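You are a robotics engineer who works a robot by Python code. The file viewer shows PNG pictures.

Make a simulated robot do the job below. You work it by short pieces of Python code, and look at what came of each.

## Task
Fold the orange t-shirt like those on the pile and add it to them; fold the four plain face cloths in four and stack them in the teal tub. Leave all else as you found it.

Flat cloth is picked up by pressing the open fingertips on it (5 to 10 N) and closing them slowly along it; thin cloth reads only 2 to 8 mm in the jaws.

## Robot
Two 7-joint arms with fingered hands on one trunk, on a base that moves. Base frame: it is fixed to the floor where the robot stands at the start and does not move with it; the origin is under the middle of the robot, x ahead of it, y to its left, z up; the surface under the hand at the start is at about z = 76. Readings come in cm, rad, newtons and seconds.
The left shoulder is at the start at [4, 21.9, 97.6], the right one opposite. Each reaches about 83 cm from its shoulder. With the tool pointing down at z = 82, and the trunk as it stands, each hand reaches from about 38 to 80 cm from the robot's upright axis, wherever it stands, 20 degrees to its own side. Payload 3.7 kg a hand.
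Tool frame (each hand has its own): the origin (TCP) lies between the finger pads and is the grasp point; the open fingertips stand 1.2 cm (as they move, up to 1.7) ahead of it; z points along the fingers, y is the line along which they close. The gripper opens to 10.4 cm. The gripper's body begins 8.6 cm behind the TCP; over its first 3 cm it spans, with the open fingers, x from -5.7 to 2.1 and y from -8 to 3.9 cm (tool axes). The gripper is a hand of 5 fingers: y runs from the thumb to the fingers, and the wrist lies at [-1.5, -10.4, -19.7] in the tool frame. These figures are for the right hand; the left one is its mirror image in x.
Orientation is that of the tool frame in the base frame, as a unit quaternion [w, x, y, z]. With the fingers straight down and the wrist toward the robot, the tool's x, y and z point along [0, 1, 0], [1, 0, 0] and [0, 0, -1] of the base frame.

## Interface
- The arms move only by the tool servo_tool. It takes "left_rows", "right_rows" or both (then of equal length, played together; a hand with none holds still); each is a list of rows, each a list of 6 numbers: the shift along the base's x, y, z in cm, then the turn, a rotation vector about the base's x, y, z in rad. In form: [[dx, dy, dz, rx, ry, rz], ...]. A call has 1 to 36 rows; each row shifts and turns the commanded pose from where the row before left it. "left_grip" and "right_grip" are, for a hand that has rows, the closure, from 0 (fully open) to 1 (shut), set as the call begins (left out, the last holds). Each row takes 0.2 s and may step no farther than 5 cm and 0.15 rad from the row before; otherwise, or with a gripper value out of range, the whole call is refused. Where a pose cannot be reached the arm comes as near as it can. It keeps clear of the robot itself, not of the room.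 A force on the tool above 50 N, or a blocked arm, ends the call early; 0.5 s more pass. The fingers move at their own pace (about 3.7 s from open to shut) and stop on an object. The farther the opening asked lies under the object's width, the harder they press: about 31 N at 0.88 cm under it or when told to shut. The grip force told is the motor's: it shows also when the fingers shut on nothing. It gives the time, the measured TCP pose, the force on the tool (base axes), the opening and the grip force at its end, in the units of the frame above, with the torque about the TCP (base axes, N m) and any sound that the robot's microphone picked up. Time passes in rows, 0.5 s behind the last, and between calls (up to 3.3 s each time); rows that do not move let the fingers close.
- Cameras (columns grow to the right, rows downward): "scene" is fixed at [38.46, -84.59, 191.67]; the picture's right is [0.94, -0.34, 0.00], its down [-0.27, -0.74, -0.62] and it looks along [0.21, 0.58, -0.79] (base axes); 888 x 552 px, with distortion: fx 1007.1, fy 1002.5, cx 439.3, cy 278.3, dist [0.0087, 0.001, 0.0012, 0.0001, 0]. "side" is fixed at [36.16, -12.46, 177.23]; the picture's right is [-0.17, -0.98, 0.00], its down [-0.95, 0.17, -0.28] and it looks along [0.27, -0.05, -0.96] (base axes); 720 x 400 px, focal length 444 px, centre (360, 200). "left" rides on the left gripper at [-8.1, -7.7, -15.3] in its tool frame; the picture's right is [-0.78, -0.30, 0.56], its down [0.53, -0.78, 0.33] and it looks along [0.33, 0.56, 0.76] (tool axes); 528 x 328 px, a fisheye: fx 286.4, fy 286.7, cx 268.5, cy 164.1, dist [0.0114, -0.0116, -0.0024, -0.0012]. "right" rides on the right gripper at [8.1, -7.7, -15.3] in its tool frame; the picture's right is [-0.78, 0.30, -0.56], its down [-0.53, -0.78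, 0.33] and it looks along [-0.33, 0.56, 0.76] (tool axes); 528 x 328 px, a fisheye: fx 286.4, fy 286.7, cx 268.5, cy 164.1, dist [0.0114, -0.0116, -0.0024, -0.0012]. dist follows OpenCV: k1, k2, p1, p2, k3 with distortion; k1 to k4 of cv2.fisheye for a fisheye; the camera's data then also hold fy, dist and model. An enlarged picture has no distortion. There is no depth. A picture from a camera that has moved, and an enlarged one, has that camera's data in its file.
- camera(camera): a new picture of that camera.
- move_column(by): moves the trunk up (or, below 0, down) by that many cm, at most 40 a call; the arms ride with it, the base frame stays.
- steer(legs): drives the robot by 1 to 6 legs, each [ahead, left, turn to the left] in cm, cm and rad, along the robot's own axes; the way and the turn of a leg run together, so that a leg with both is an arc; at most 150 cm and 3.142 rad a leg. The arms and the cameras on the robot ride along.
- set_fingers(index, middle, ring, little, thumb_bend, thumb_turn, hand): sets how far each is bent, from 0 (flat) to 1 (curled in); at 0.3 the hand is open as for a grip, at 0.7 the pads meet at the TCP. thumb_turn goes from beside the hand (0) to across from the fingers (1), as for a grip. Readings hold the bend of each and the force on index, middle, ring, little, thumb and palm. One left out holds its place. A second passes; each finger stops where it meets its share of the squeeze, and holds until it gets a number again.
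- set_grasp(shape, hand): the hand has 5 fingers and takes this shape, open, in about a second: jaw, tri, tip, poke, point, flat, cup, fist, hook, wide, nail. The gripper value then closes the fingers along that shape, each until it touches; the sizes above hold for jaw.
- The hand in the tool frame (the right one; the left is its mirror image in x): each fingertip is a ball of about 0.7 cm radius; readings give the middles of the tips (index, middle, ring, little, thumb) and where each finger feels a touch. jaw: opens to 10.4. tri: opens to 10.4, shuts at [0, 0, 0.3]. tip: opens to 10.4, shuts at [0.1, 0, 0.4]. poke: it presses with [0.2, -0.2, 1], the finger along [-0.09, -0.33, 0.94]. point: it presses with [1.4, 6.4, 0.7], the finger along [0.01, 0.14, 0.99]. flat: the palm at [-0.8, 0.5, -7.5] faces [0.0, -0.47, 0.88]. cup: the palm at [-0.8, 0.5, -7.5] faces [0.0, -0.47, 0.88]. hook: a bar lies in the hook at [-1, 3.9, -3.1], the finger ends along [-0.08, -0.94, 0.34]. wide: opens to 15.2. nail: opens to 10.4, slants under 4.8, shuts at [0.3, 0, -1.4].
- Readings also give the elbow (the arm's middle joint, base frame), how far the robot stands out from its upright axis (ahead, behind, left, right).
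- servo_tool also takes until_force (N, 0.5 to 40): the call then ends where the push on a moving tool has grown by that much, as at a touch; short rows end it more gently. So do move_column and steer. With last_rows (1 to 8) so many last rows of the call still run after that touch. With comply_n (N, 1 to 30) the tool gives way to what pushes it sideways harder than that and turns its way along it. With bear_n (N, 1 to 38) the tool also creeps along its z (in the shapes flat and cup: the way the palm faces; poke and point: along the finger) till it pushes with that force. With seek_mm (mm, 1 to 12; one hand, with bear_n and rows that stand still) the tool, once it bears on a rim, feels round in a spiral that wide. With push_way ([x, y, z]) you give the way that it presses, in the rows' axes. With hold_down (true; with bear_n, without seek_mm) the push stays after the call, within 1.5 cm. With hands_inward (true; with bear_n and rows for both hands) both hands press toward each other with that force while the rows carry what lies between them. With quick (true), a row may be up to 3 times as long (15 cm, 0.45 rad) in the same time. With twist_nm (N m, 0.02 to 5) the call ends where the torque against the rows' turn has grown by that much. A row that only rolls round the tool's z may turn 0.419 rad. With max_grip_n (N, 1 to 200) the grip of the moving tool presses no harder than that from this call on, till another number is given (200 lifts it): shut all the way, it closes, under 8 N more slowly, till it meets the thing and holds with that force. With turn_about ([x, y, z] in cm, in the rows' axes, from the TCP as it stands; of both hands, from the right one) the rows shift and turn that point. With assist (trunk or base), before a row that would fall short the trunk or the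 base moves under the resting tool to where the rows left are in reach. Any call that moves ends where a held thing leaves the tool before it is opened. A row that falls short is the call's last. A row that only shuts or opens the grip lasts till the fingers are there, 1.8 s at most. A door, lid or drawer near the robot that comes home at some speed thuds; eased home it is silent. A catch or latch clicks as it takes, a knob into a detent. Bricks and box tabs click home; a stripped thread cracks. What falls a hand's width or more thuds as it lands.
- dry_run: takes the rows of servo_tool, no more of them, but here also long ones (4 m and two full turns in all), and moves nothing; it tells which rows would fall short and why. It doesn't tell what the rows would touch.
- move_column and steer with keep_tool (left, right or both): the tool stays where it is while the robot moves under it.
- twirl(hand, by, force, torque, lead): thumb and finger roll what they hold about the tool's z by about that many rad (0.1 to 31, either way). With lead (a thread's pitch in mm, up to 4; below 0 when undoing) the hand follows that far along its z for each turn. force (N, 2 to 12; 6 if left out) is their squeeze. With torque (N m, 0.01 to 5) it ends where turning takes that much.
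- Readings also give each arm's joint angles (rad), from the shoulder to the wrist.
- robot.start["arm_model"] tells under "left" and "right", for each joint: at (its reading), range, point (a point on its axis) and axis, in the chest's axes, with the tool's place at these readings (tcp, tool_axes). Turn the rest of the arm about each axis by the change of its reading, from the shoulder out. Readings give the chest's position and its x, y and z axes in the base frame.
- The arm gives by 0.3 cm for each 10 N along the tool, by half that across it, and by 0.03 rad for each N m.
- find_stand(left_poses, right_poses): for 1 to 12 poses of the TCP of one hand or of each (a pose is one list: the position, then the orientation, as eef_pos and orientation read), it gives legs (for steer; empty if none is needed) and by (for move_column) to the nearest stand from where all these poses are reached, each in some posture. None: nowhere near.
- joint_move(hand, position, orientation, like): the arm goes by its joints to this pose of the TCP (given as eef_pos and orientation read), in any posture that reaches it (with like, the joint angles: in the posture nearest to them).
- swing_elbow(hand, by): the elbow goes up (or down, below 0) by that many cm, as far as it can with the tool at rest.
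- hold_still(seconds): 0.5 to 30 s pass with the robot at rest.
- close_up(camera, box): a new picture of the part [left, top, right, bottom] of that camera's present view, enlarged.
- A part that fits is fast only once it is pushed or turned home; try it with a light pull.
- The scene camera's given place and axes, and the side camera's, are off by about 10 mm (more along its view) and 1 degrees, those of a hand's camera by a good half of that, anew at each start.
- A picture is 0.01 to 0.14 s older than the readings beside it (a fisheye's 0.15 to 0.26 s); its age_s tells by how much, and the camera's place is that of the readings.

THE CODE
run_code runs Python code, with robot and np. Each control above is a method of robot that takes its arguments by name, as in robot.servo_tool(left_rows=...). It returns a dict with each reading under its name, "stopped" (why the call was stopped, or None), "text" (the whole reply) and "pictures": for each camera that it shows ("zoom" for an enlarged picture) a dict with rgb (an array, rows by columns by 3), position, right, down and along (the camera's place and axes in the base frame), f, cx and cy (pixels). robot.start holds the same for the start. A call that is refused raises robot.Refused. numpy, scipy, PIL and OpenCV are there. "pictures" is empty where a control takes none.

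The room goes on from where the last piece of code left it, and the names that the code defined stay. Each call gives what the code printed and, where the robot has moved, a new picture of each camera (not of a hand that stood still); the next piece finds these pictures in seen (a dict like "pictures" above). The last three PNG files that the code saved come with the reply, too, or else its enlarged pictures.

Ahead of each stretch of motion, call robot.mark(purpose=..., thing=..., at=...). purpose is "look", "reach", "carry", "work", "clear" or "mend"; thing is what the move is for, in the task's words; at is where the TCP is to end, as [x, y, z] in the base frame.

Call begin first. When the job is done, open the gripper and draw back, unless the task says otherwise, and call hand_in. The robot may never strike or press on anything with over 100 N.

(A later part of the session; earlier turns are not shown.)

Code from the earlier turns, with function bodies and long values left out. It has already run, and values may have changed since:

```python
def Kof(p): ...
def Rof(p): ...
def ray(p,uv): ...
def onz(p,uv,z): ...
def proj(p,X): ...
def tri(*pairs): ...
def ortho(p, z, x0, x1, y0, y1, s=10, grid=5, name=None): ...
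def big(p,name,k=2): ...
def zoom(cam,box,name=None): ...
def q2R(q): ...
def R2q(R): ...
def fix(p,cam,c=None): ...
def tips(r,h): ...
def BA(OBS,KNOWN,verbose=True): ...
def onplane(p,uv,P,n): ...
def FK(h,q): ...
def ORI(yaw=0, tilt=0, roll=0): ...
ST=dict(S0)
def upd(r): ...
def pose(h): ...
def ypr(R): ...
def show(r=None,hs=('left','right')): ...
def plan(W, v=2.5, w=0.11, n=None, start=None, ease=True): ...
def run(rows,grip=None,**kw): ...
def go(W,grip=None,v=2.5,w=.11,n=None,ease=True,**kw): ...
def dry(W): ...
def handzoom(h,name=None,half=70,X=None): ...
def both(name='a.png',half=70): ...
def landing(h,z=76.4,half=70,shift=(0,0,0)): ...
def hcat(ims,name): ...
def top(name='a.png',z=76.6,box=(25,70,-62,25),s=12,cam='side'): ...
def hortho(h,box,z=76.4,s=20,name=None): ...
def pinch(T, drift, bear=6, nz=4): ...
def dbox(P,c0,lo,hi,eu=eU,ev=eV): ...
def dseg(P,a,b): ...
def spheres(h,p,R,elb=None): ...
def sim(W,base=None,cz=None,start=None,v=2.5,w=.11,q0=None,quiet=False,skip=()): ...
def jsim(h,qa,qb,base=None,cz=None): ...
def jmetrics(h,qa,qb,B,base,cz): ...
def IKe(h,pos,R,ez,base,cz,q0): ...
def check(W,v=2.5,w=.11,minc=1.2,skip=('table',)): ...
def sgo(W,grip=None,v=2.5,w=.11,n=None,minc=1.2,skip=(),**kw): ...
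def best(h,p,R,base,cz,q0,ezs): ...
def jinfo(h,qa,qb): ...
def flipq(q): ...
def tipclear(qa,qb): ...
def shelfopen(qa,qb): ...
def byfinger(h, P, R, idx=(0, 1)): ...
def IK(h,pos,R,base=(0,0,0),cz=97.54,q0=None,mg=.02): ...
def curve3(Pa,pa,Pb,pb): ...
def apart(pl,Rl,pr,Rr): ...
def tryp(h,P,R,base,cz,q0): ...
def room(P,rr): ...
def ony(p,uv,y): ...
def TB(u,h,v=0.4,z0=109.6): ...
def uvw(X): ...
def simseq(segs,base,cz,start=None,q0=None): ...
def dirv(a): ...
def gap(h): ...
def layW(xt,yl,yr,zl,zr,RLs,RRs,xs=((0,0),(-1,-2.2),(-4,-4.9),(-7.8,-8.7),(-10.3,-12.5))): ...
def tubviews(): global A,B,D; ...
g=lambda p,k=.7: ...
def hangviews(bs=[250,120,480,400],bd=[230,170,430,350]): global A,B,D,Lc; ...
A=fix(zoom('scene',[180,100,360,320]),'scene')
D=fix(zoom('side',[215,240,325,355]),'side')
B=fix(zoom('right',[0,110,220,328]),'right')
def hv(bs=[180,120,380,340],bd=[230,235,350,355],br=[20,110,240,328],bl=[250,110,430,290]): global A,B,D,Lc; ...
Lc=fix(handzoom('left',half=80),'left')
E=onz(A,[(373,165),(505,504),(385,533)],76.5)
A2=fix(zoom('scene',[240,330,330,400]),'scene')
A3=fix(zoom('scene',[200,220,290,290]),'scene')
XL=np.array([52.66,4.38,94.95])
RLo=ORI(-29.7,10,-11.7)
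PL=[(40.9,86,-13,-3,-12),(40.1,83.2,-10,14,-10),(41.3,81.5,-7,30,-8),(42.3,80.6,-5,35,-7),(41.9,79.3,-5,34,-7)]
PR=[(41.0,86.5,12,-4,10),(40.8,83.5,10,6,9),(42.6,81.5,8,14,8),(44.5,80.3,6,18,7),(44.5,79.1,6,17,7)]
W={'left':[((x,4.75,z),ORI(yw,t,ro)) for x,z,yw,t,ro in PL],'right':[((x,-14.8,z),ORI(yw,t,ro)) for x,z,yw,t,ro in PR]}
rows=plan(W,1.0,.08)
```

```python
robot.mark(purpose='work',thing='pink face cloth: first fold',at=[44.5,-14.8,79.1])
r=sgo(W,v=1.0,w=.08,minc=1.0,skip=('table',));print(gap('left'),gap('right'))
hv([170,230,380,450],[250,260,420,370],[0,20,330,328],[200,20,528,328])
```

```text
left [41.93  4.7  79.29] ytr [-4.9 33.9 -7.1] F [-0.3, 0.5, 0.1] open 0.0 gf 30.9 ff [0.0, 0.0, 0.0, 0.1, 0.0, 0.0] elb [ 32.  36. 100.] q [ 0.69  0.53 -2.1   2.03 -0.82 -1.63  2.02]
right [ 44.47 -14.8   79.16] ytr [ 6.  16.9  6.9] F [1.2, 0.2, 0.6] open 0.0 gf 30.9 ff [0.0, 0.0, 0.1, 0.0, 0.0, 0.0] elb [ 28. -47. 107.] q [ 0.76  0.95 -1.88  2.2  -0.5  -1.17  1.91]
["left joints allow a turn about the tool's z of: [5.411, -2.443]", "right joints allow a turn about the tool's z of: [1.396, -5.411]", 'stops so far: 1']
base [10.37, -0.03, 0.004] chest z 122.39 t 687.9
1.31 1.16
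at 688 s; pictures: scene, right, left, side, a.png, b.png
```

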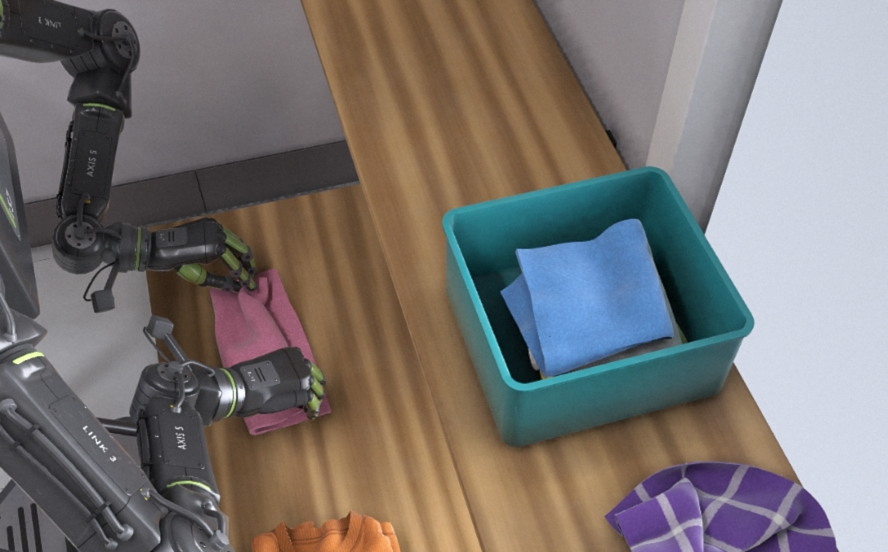

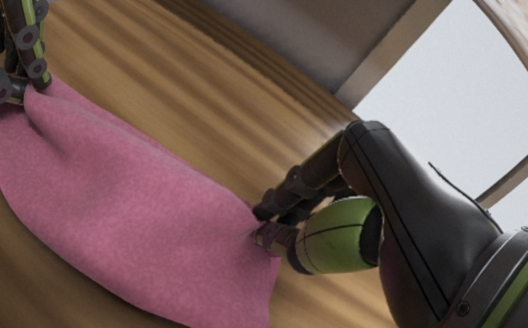

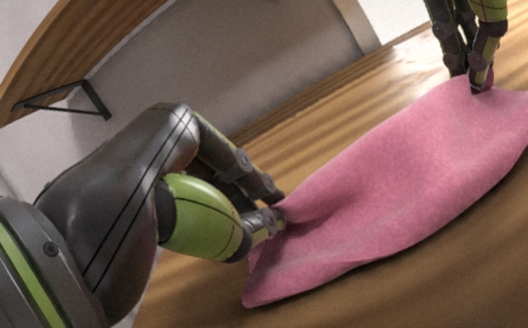

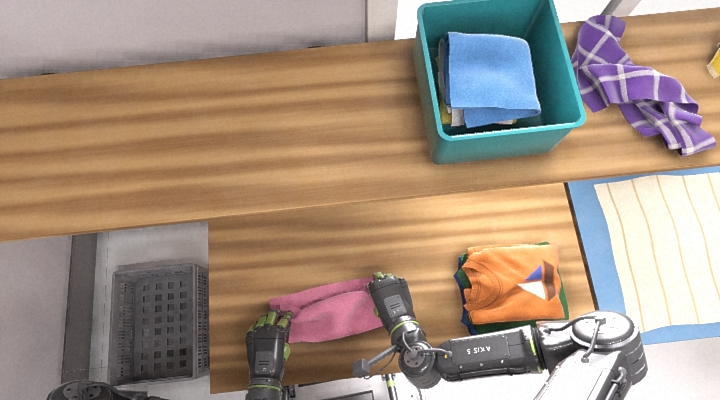

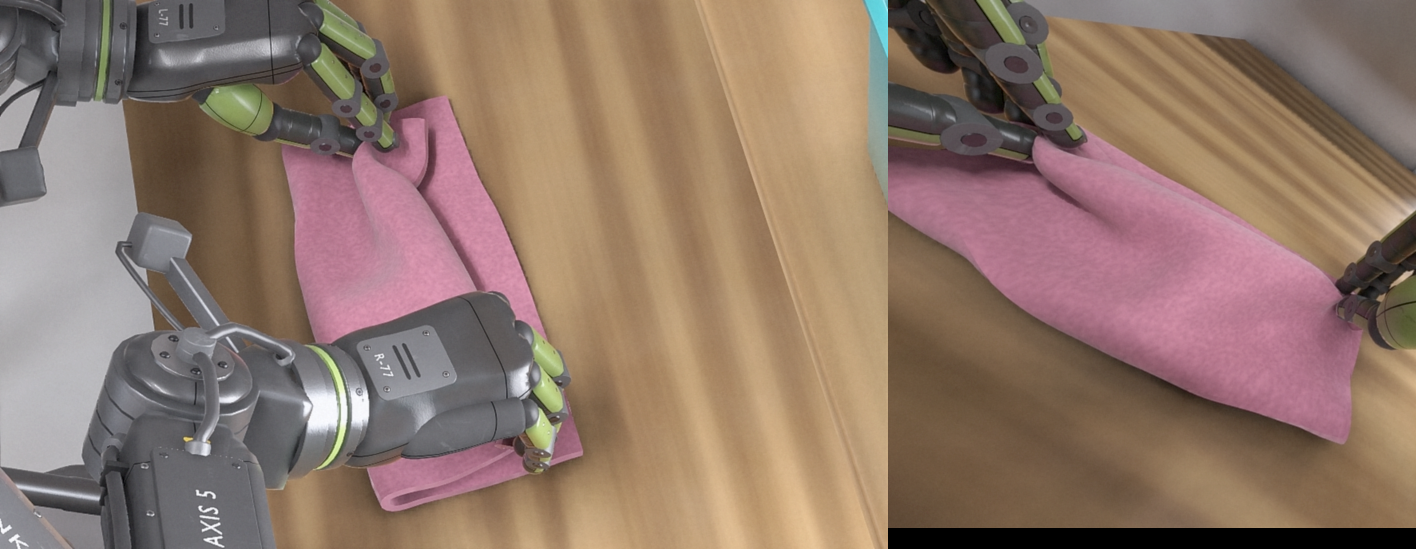

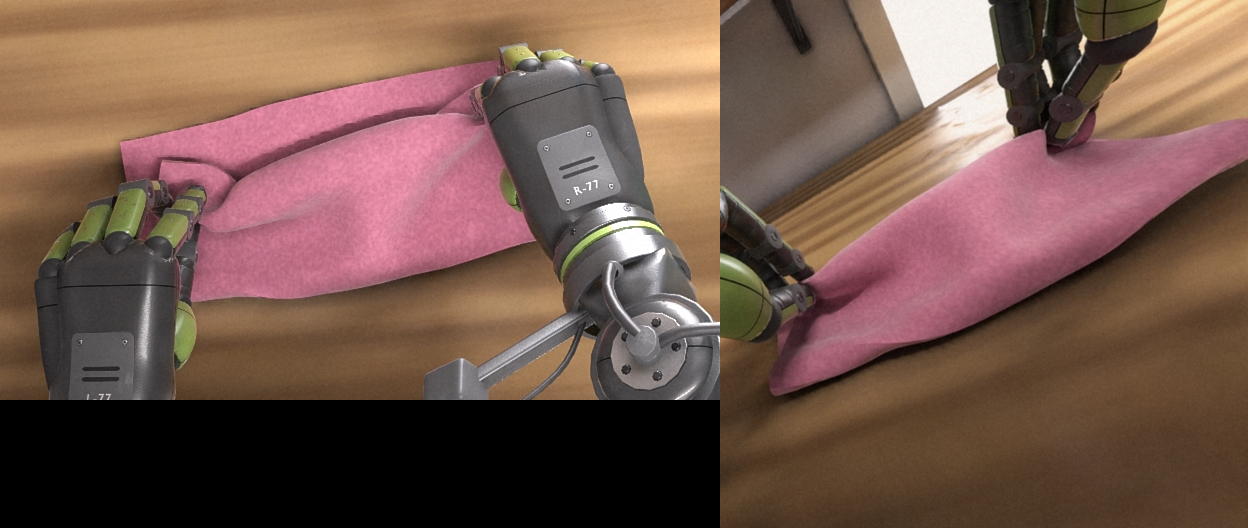

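```python
print(onz(A,[(283,145),(385,510),(447,97),(582,455)],76.8).round(1),onz(D,[(160,160),(121,143)],76.8).round(1))
robot.mark(purpose='mend',thing='pink face cloth: free the middle of the held edge',at=[45.6,-14.8,81.6])
W={'left':[((42.2,4.75,81.0),ORI(-5,37,-7)),((43.2,4.75,81.9),ORI(-5,40,-7))],'right':[((44.8,-14.8,80.8),ORI(6,23,7)),((45.6,-14.8,81.6),ORI(6,28,7))]}
r=sgo(W,v=0.9,w=.06,minc=1.0,skip=('table',));print(gap('left'),gap('right'))
hv([170,230,380,450],[250,260,420,370],[0,20,330,328],[200,20,528,328])
```

```text
[[ 37.5   7.3  76.8]
 [ 37.4 -17.7  76.8]
 [ 47.2   7.5  76.8]
 [ 47.9 -18.   76.8]] [[45.7  5.7 76.8]
 [47.1  7.9 76.8]]
left [43.19  4.7  81.96] ytr [-5.  40.  -7.1] F [-0.5, 0.5, -0.1] open 0.0 gf 30.8 ff [0.0, 0.0, 0.0, 0.0, 0.0, 0.0] elb [ 31.  37. 100.] q [ 0.67  0.56 -2.05  2.05 -0.94 -1.63  1.96]
right [ 45.57 -14.74  81.61] ytr [ 6.  27.9  7. ] F [1.3, 0.2, -0.2] open 0.0 gf 30.7 ff [0.1, 0.0, 0.0, 0.0, 0.1, 0.0] elb [ 27. -47. 107.] q [ 0.7   0.96 -1.88  2.2  -0.76 -1.23  1.98]
["left joints allow a turn about the tool's z of: [5.236, -2.443]", "right joints allow a turn about the tool's z of: [2.269, -5.236]", 'stops so far: 1']
base [10.37, -0.03, 0.004] chest z 122.41 t 689.3
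1.2 1.24
at 689 s; pictures: scene, right, left, side, a.png, b.png
```

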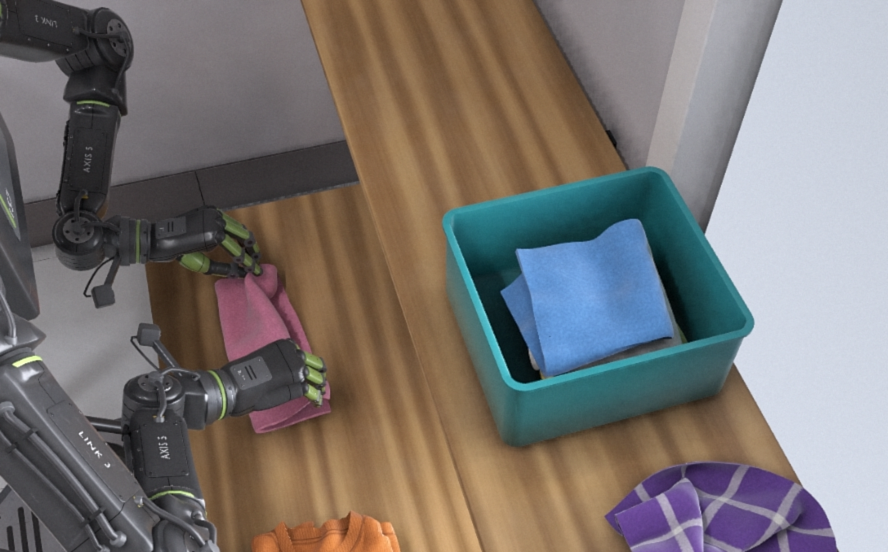

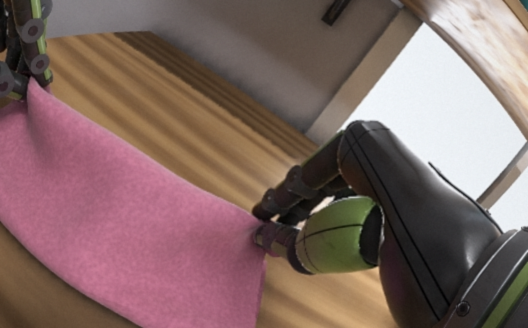

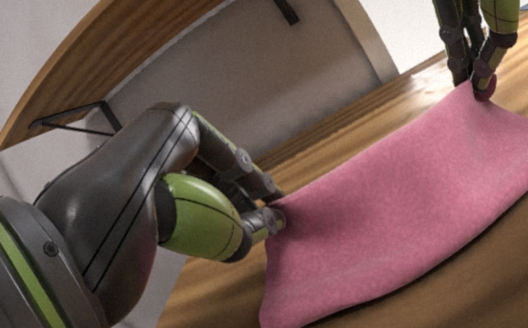

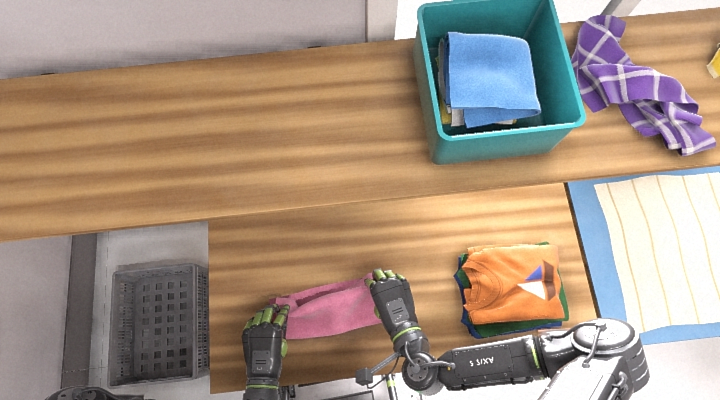

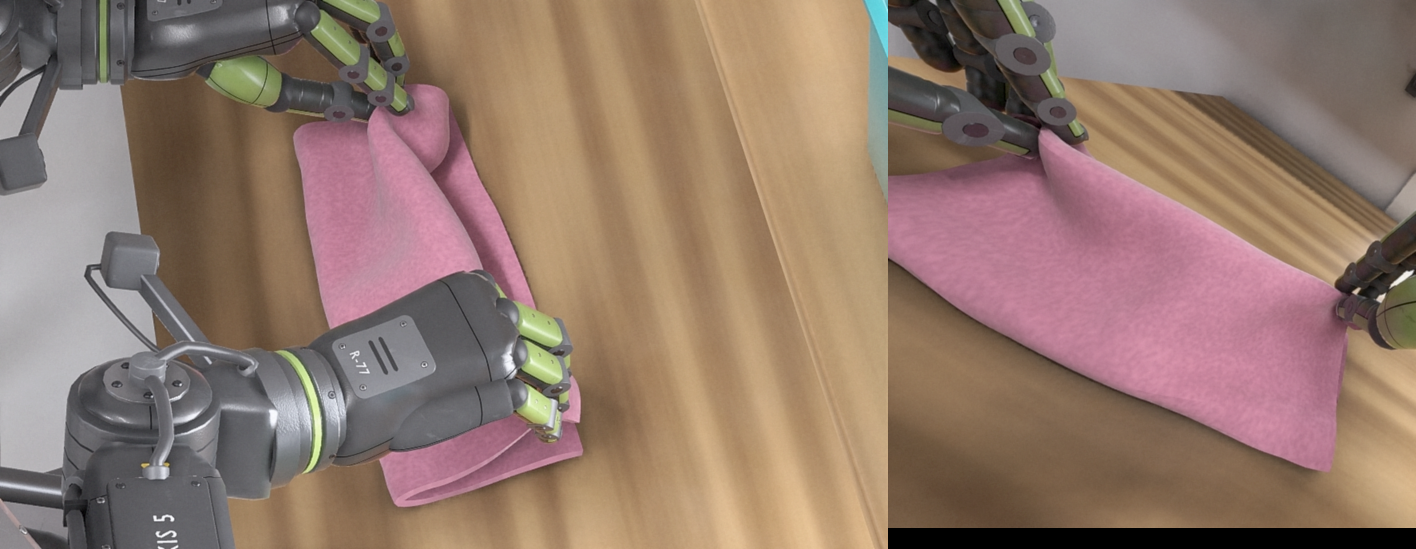

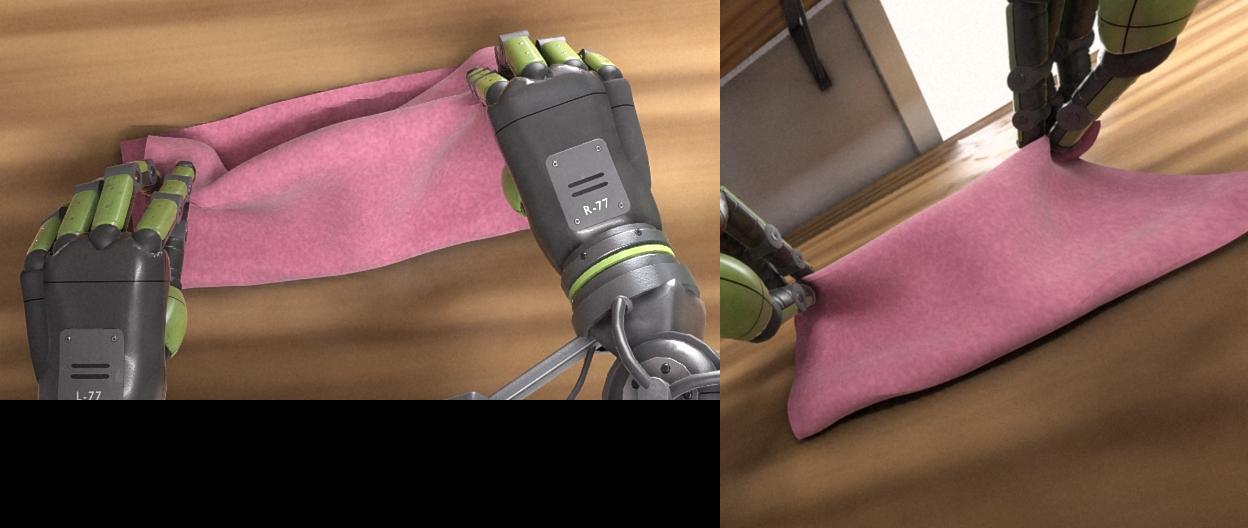

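```python
A2=fix(zoom('scene',[240,375,345,440]),'scene');A3=fix(zoom('scene',[205,250,300,310]),'scene')
hcat([g(A2,.9)],'a.png');hcat([g(A3,.9)],'b.png')
print(onz(A,[(293,135),(395,502)],77.3).round(1),onz(D,[(182,288),(300,282),(400,262),(525,229)],77.3).round(1))
print('flapL',tri((A,(447,90)),(D,(148,136))))
```

```text
[[ 38.2   7.4  77.3]
 [ 38.  -17.7  77.3]] [[ 38.1   5.3  77.3]
 [ 37.2  -1.6  77.3]
 [ 37.3  -7.6  77.3]
 [ 37.9 -15.2  77.3]]
flapL (array([47.04,  5.79, 79.5 ]), [0.09, 0.09])
at 690 s; pictures: a.png, b.png
```

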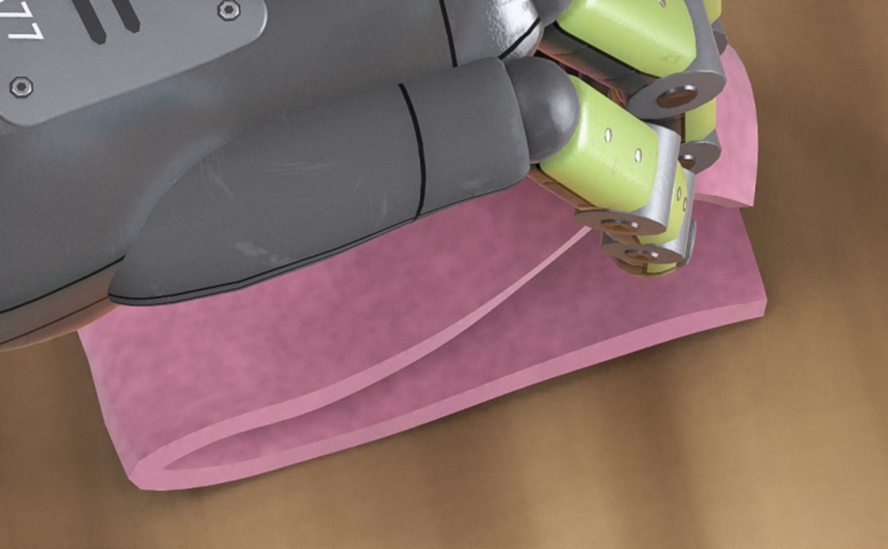

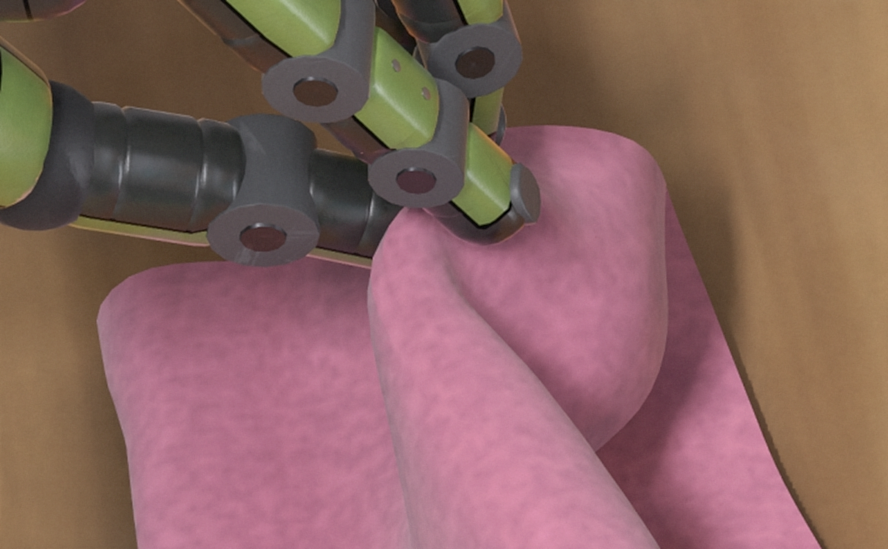

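```python
W={'left':[((42.5,4.85,80.2),ORI(-5,36,-7)),((40.8,4.9,79.4),ORI(-4,28,-7)),((39.6,4.9,79.1),ORI(-3,22,-7))],'right':[((45.0,-14.8,80.0),ORI(6,25,7)),((43.5,-14.8,79.2),ORI(5,19,7)),((42.4,-14.8,78.9),ORI(4,14,7))]}
simseq([('back',W)],ST['robot x, y, heading'],ST['chest position'][2])
robot.mark(purpose='work',thing='pink face cloth: bring the edges together',at=[42.4,-14.8,78.9])
r=sgo(W,v=0.8,w=.06,minc=1.0,skip=('table',));print(gap('left'),gap('right'))
hv([170,230,380,450],[250,260,420,370],[0,20,330,328],[200,20,528,328])
```

```text
back: l e0.0 j2 0.55 j4 2.02..2.14 j6 -1.60..-1.59 {} | r e0.0 j2 0.95 j4 2.16..2.23 j6 -1.21..-1.20 {} |  apart 4.9
left [39.52  4.93 79.05] ytr [-2.9 21.9 -7. ] F [-0.2, 0.2, -0.1] open 0.0 gf 30.8 ff [0.0, 0.0, 0.0, 0.1, 0.0, 0.1] elb [ 30.  37. 100.] q [ 0.64  0.57 -1.98  2.15 -0.63 -1.6   1.91]
right [ 42.48 -14.87  78.84] ytr [ 4.1 14.   7.1] F [0.6, 1.0, 0.5] open 0.0 gf 30.8 ff [0.0, 0.0, 0.0, 0.0, 0.1, 0.0] elb [ 28. -47. 107.] q [ 0.72  0.95 -1.88  2.24 -0.47 -1.22  1.9 ]
["left joints allow a turn about the tool's z of: [2.094, -1.745]", "right joints allow a turn about the tool's z of: [1.222, -5.585]", 'stops so far: 1']
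base [10.37, -0.03, 0.004] chest z 122.37 t 692.2
1.28 1.17
at 692 s; pictures: scene, right, left, side, a.png, b.png
```

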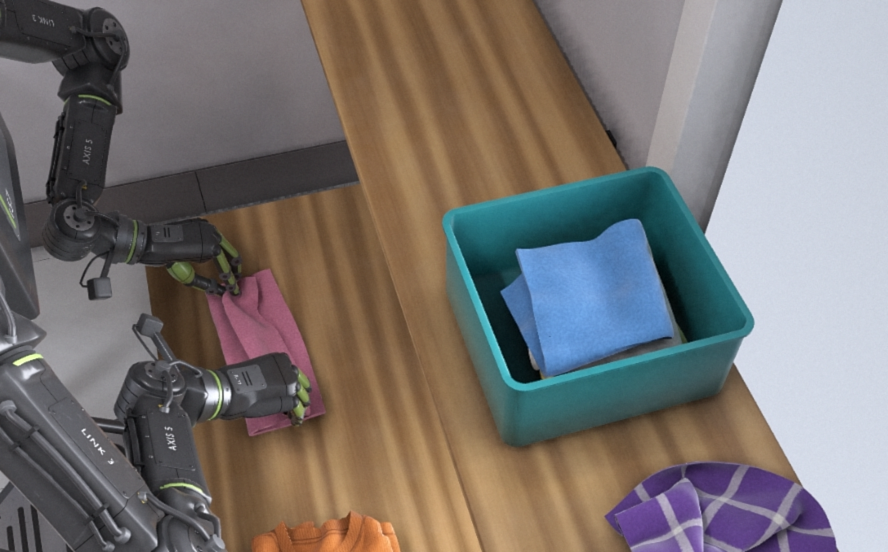

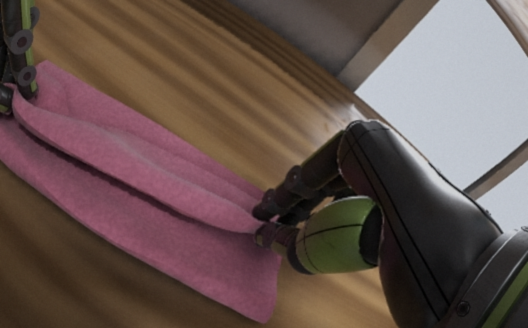

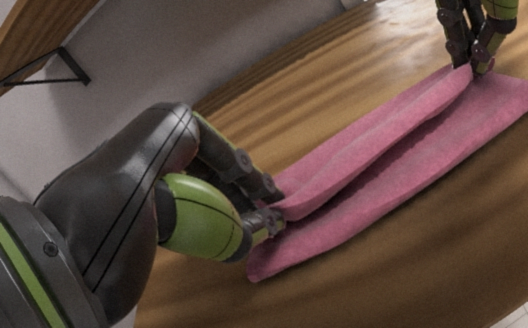

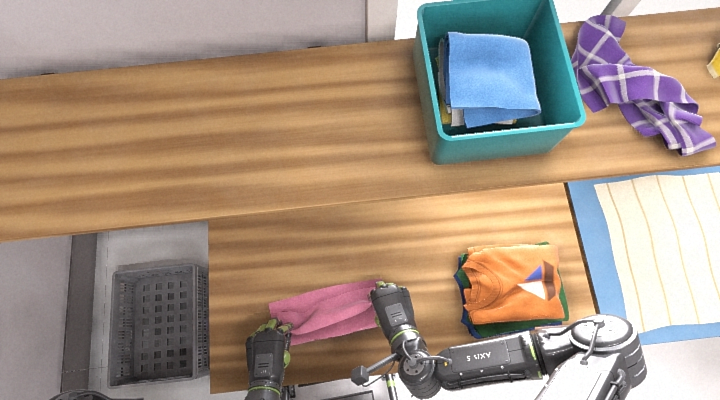

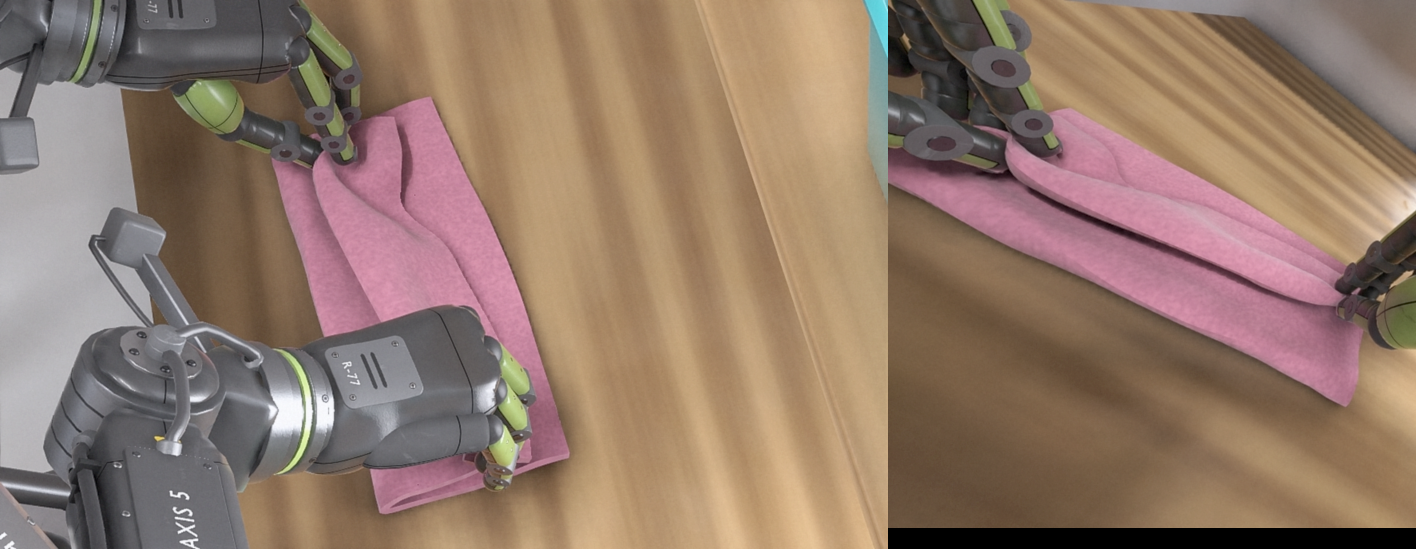

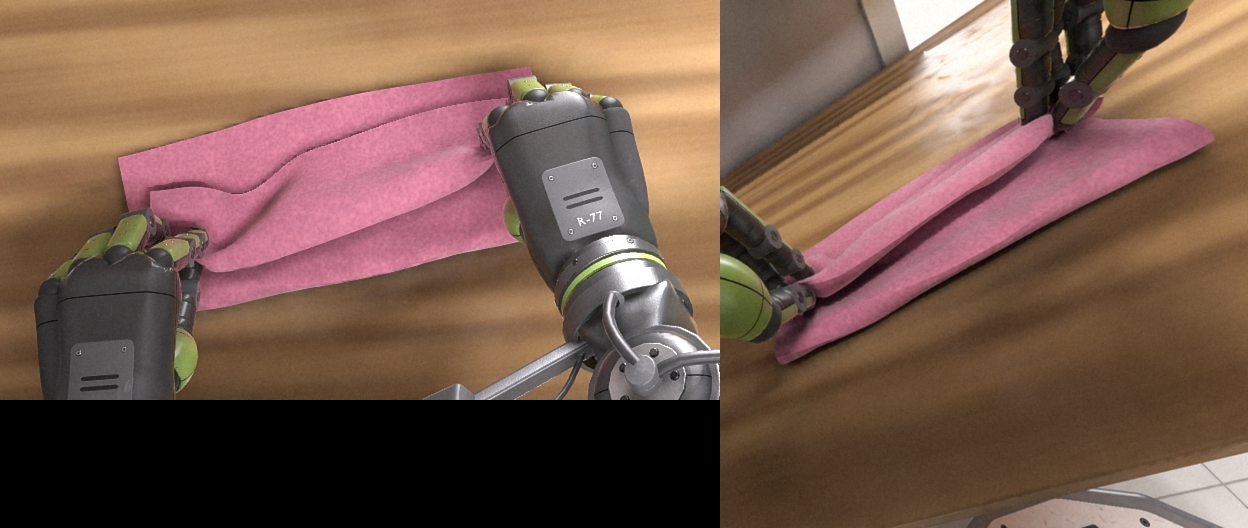

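```python
print(onz(A,[(432,98),(568,457),(272,160),(381,513)],76.8).round(1))
def foldW(tl):
    PL=[(37.9,81.4,12),(35.2,83.1,tl+4),(33.2,81.7,tl),(34.2,79.6,tl+4),(38.0,78.9,15)]
    PR=[(39.8,82.2,6),(36.2,84.5,tl+4),(33.6,82.6,tl),(35.2,79.9,tl+4),(40.9,78.8,10)]
    return {'left':[((x,4.9,z),ORI(-4,t,-8)) for x,z,t in PL],'right':[((x,-14.8,z),ORI(4,t,8)) for x,z,t in PR]}
for tl in (0,-8,-15):
    W=foldW(tl);simseq([(str(tl),W)],ST['robot x, y, heading'],ST['chest position'][2])
    rows=plan(W,1.0,.08);print(len(rows['left']),robot.dry_run(left_rows=rows['left'],right_rows=rows['right'])['text'][:500])
```

```text
[[ 46.4   7.7  76.8]
 [ 47.1 -17.9  76.8]
 [ 36.7   6.5  76.8]
 [ 37.2 -17.8  76.8]]
0: l e0.0 j2 0.58 j4 2.20..2.41 j6 -1.68..-1.55 {} | r e1.4 j2 0.95 j4 2.27..2.49 j6 -1.28..-1.05 {} |  apart 3.9
25 right hand would fall short: row 10, 11 (row 10: joint 4 at its end (1 is at the shoulder); short by 0.6 cm and 0.0 rad; another posture of the arm reaches the last pose; with assist the robot looks for a place from which the rows are in reach)
left fingertips at the last pose, as now bent (base frame): [[38.8, 4.0, 78.7], [38.6, 6.0, 78.4], [38.4, 7.6, 78.5], [38.4, 9.3, 79.5], [37.4, 4.7, 78.4]]
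right fingertips at the last pose, as now bent (base frame): [[41.5, -14.0, 78.5], [41.5, -15.9, 78
-8: l e0.0 j2 0.58 j4 2.20..2.40 j6 -1.63..-1.55 {} | r e1.2 j2 0.96 j4 2.27..2.49 j6 -1.31..-1.06 {} |  apart 3.5
25 right hand would fall short: row 10, 11 (row 10: joint 4 at its end (1 is at the shoulder); short by 0.5 cm and 0.017 rad; another posture of the arm reaches the last pose; with assist the robot looks for a place from which the rows are in reach)
left fingertips at the last pose, as now bent (base frame): [[38.8, 4.0, 78.7], [38.6, 6.0, 78.4], [38.4, 7.6, 78.5], [38.4, 9.3, 79.5], [37.4, 4.7, 78.4]]
right fingertips at the last pose, as now bent (base frame): [[41.5, -14.0, 78.5], [41.5, -15.9, 
-15: l e0.0 j2 0.57 j4 2.20..2.38 j6 -1.60..-1.52 {} | r e0.3 j2 0.98 j4 2.27..2.49 j6 -1.31..-1.16 {} |  apart 3.2
26 every row is in reach
left fingertips at the last pose, as now bent (base frame): [[38.8, 4.0, 78.7], [38.6, 6.0, 78.4], [38.3, 7.6, 78.5], [38.4, 9.3, 79.5], [37.3, 4.7, 78.4]]
right fingertips at the last pose, as now bent (base frame): [[41.5, -14.0, 78.5], [41.5, -15.9, 78.2], [41.2, -17.4, 78.3], [41.3, -19.2, 79.4], [40.3, -14.9, 78.4]]
at 692 s; pictures: scene, side
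```

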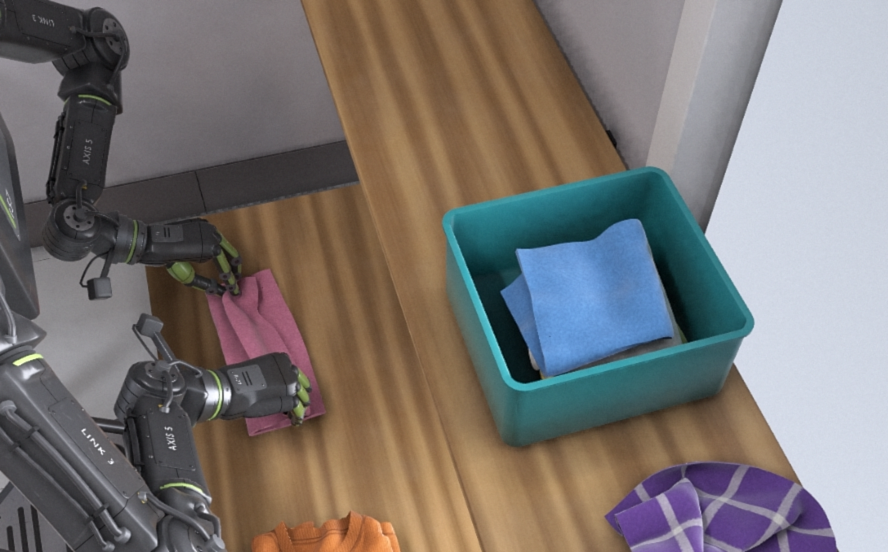

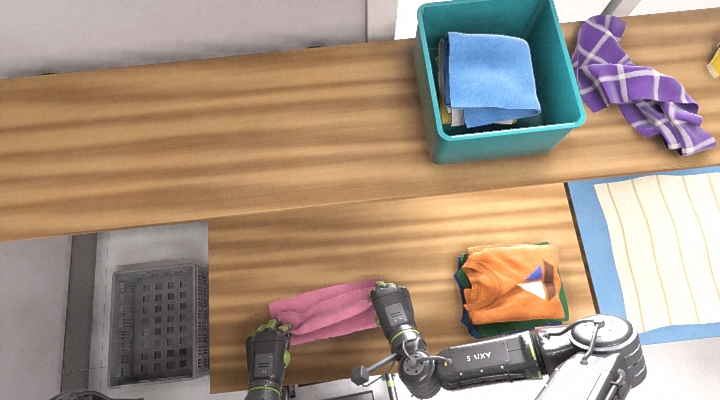

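```python
PL=[(37.9,81.4,10),(35.2,83.1,-2),(33.2,81.7,-7),(34.0,79.7,-2)]
PR=[(39.8,82.2,0),(36.3,84.4,-15),(33.8,82.5,-19),(35.2,79.9,-12)]
W={'left':[((x,4.9,z),ORI(-8,t,-9)) for x,z,t in PL],'right':[((x,-14.8,z),ORI(8,t,9)) for x,z,t in PR]}
simseq([('reopen',W)],ST['robot x, y, heading'],ST['chest position'][2])
robot.mark(purpose='mend',thing='pink face cloth: move the crease to the middle',at=[35.2,-14.8,79.9])
r=sgo(W,v=0.9,w=.07,minc=1.0,skip=('table',));print(gap('left'),gap('right'))
hv([150,230,360,450],[250,270,420,380],[0,20,330,328],[200,20,528,328])
```

```text
reopen: l e0.0 j2 0.58 j4 2.19..2.42 j6 -1.57..-1.49 {} | r e0.0 j2 0.98 j4 2.28..2.47 j6 -1.19..-1.12 {} |  apart 5.6
left [33.98  4.88 79.76] ytr [-7.9 -2.  -9.2] F [-0.5, 0.4, -0.4] open 0.0 gf 31.1 ff [0.0, 0.1, 0.0, 0.0, 0.2, 0.0] elb [ 32.  39. 102.] q [ 0.73  0.64 -1.89  2.34 -0.11 -1.49  1.8 ]
right [ 35.25 -14.77  79.82] ytr [  7.7 -11.9   8.7] F [-1.0, -0.1, 0.2] open 0.0 gf 30.8 ff [0.0, 0.0, 0.1, 0.0, 0.1, 0.0] elb [ 29. -48. 110.] q [ 0.89  1.   -1.88  2.38  0.17 -1.15  1.67]
["left joints allow a turn about the tool's z of: [6.109, -0.698]", "right joints allow a turn about the tool's z of: [1.571, -1.047]", 'stops so far: 1']
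base [10.37, -0.03, 0.004] chest z 122.44 t 696.9
1.23 1.17
at 697 s; pictures: scene, right, left, side, a.png, b.png
```

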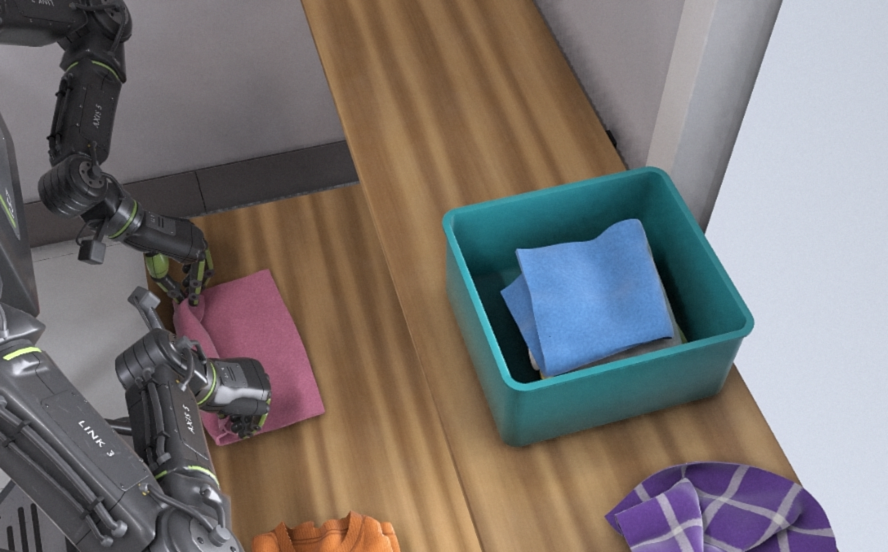

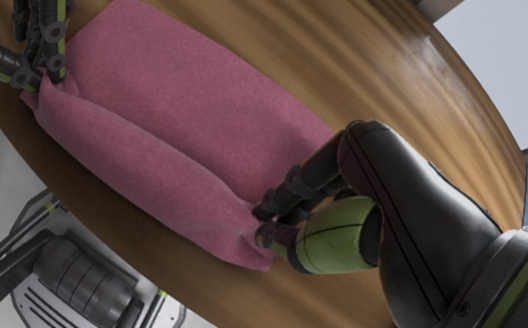

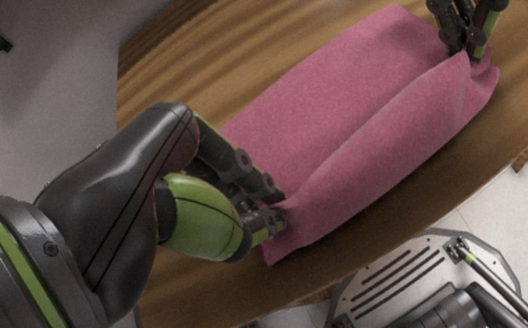

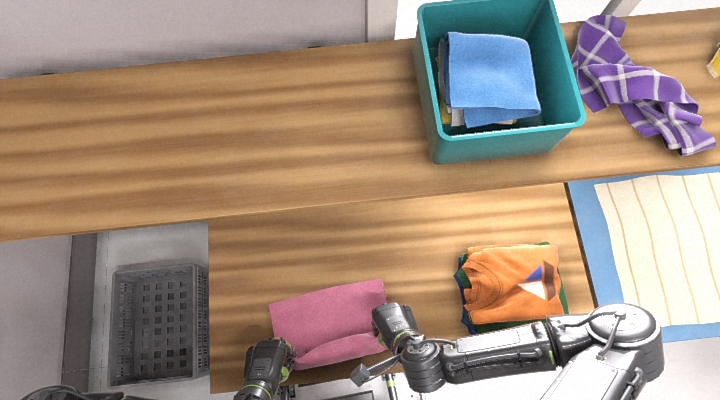

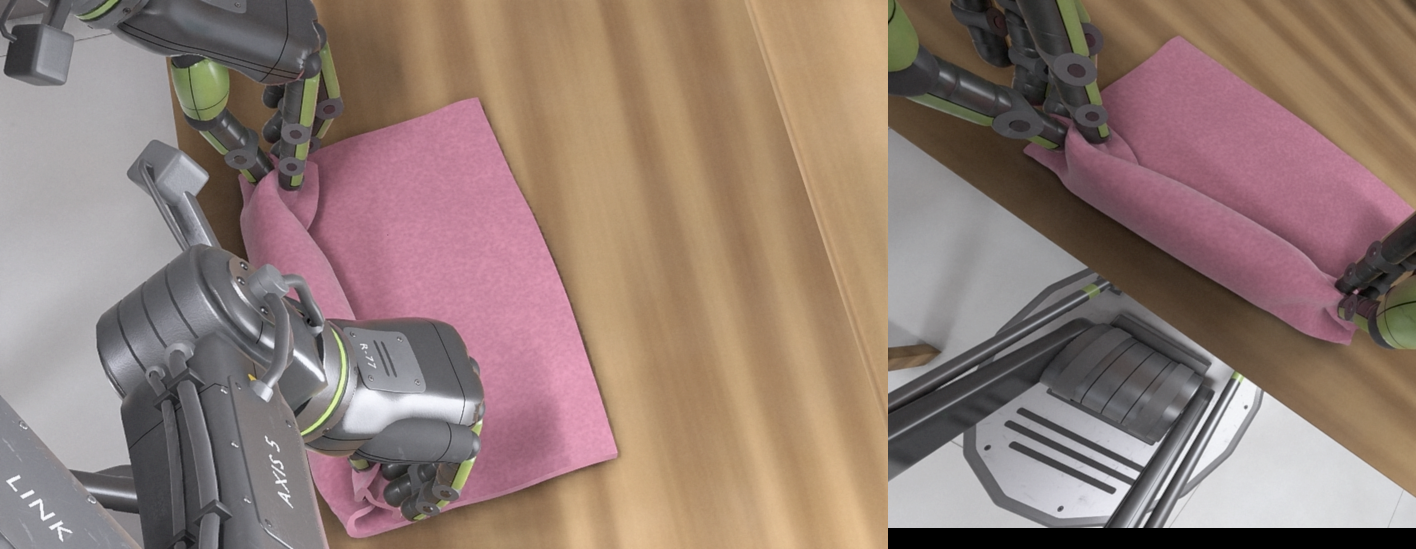

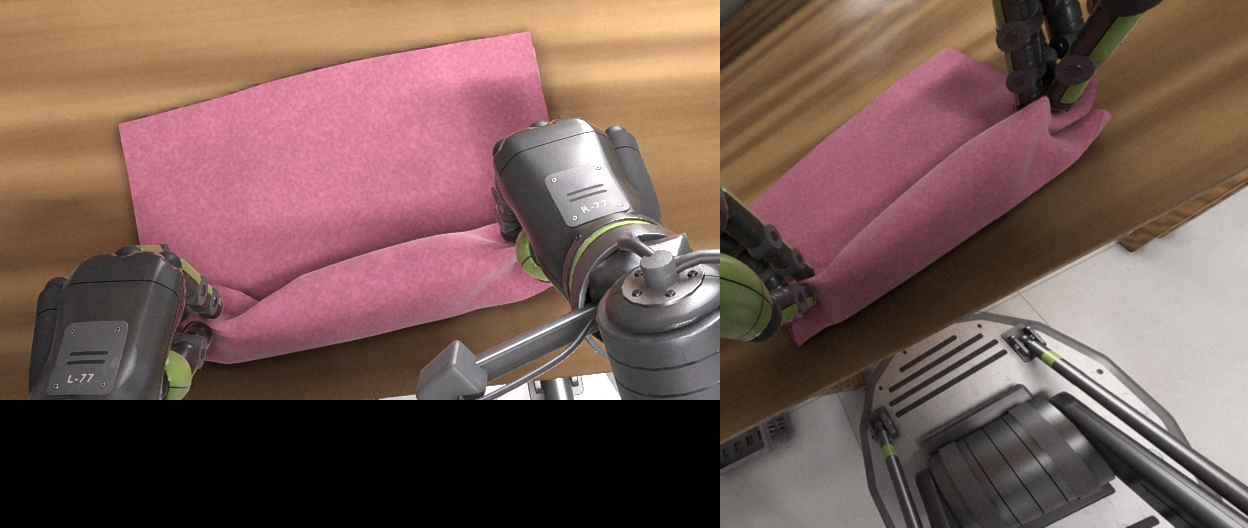

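```python
print(onz(A,[(479,98),(617,457),(355,537)],76.8).round(1),onz(D,[(215,362),(330,342),(450,315),(545,292)],77.5).round(1),tri((B,(137,150)),(Lc,(78,345))))
PL=[(35.2,81.8,6),(36.4,82.7,12),(35.0,81.2,10),(33.4,79.9,6),(32.3,79.2,4)]
PR=[(36.8,82.3,-11),(38.3,83.7,-8),(37.0,81.5,-7),(35.3,80.0,-7),(34.0,79.1,-8)]
W={'left':[((x,4.9,z),ORI(-8,t,-9)) for x,z,t in PL],'right':[((x,-14.8,z),ORI(8,t,9)) for x,z,t in PR]}
simseq([('untuck',W)],ST['robot x, y, heading'],ST['chest position'][2])
rows=plan(W,.9,.07);print(robot.dry_run(left_rows=rows['left'],right_rows=rows['right'])['text'][:400])
```

```text
[[ 46.2   7.8  76.8]
 [ 47.1 -17.9  76.8]
 [ 33.3 -17.8  76.8]] [[ 31.8   4.1  77.5]
 [ 31.7  -2.5  77.5]
 [ 31.9  -9.6  77.5]
 [ 32.2 -15.3  77.5]] (array([31.89,  7.48, 76.42]), [0.16, 0.16])
untuck: l e0.0 j2 0.62 j4 2.32..2.37 j6 -1.56..-1.52 {} | r e0.0 j2 1.03 j4 2.39..2.43 j6 -1.15..-1.14 {} |  apart 6.7
every row is in reach
left fingertips at the last pose, as now bent (base frame): [[32.9, 4.0, 78.8], [32.9, 6.0, 78.6], [32.8, 7.6, 78.7], [33.2, 9.3, 79.7], [31.6, 4.8, 78.8]]
right fingertips at the last pose, as now bent (base frame): [[34.4, -14.0, 78.7], [34.4, -15.9, 78.4], [34.3, -17.5, 78.6], [34.9, -19.2, 79.6], [33.3, -15.0, 78.9]]
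at 697 s; pictures: scene, side
```

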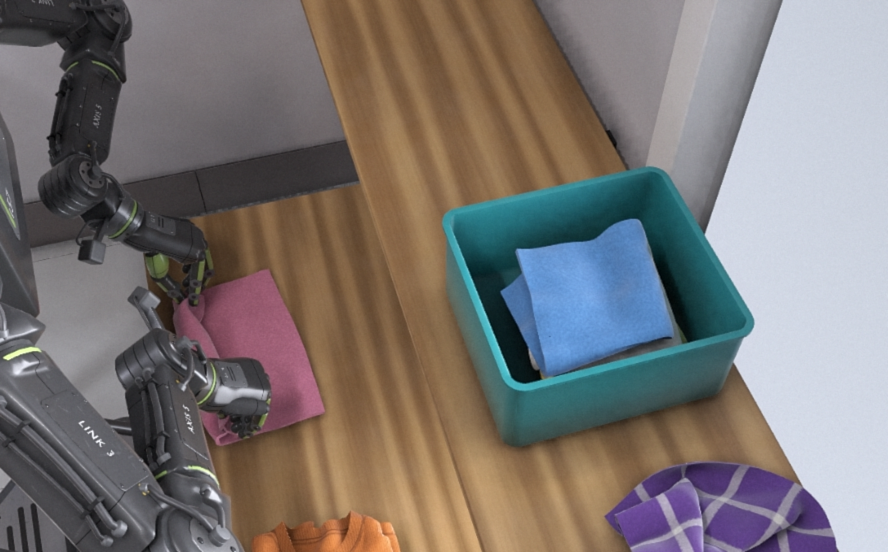

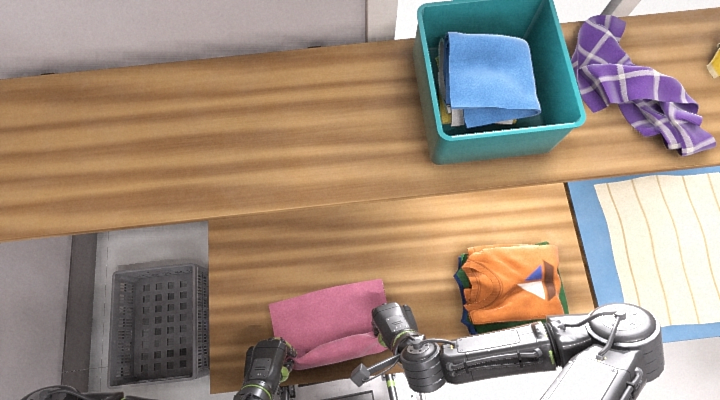

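```python
robot.mark(purpose='mend',thing='pink face cloth: untuck the held edge',at=[34,-14.8,79.1])
W1={h:W[h][:2] for h in W};W2={h:W[h][2:] for h in W}
r=sgo(W1,v=0.9,w=.07,minc=1.0,skip=('table',));print(gap('left'),gap('right'))
hv([150,230,360,450],[250,270,420,380],[0,20,330,328],[200,20,528,328])
```

```text
left [36.47  4.96 82.69] ytr [-8.1 11.8 -8.7] F [-0.2, 0.1, -0.4] open 0.0 gf 31.0 ff [0.1, 0.1, 0.0, 0.1, 0.0, 0.0] elb [ 31.  39. 102.] q [ 0.72  0.65 -1.96  2.38 -0.4  -1.56  1.81]
right [ 38.25 -14.83  83.75] ytr [ 8.2 -8.2  9.1] F [-0.5, -0.2, -0.1] open 0.0 gf 31.0 ff [0.0, 0.0, 0.0, 0.0, 0.0, 0.0] elb [ 29. -49. 112.] q [ 1.    1.04 -1.85  2.44  0.25 -1.16  1.63]
["left joints allow a turn about the tool's z of: [1.92, -1.396]", "right joints allow a turn about the tool's z of: [1.396, -1.047]", 'stops so far: 1']
base [10.37, -0.03, 0.004] chest z 122.43 t 698.7
1.29 1.17
at 699 s; pictures: scene, right, left, side, a.png, b.png
```

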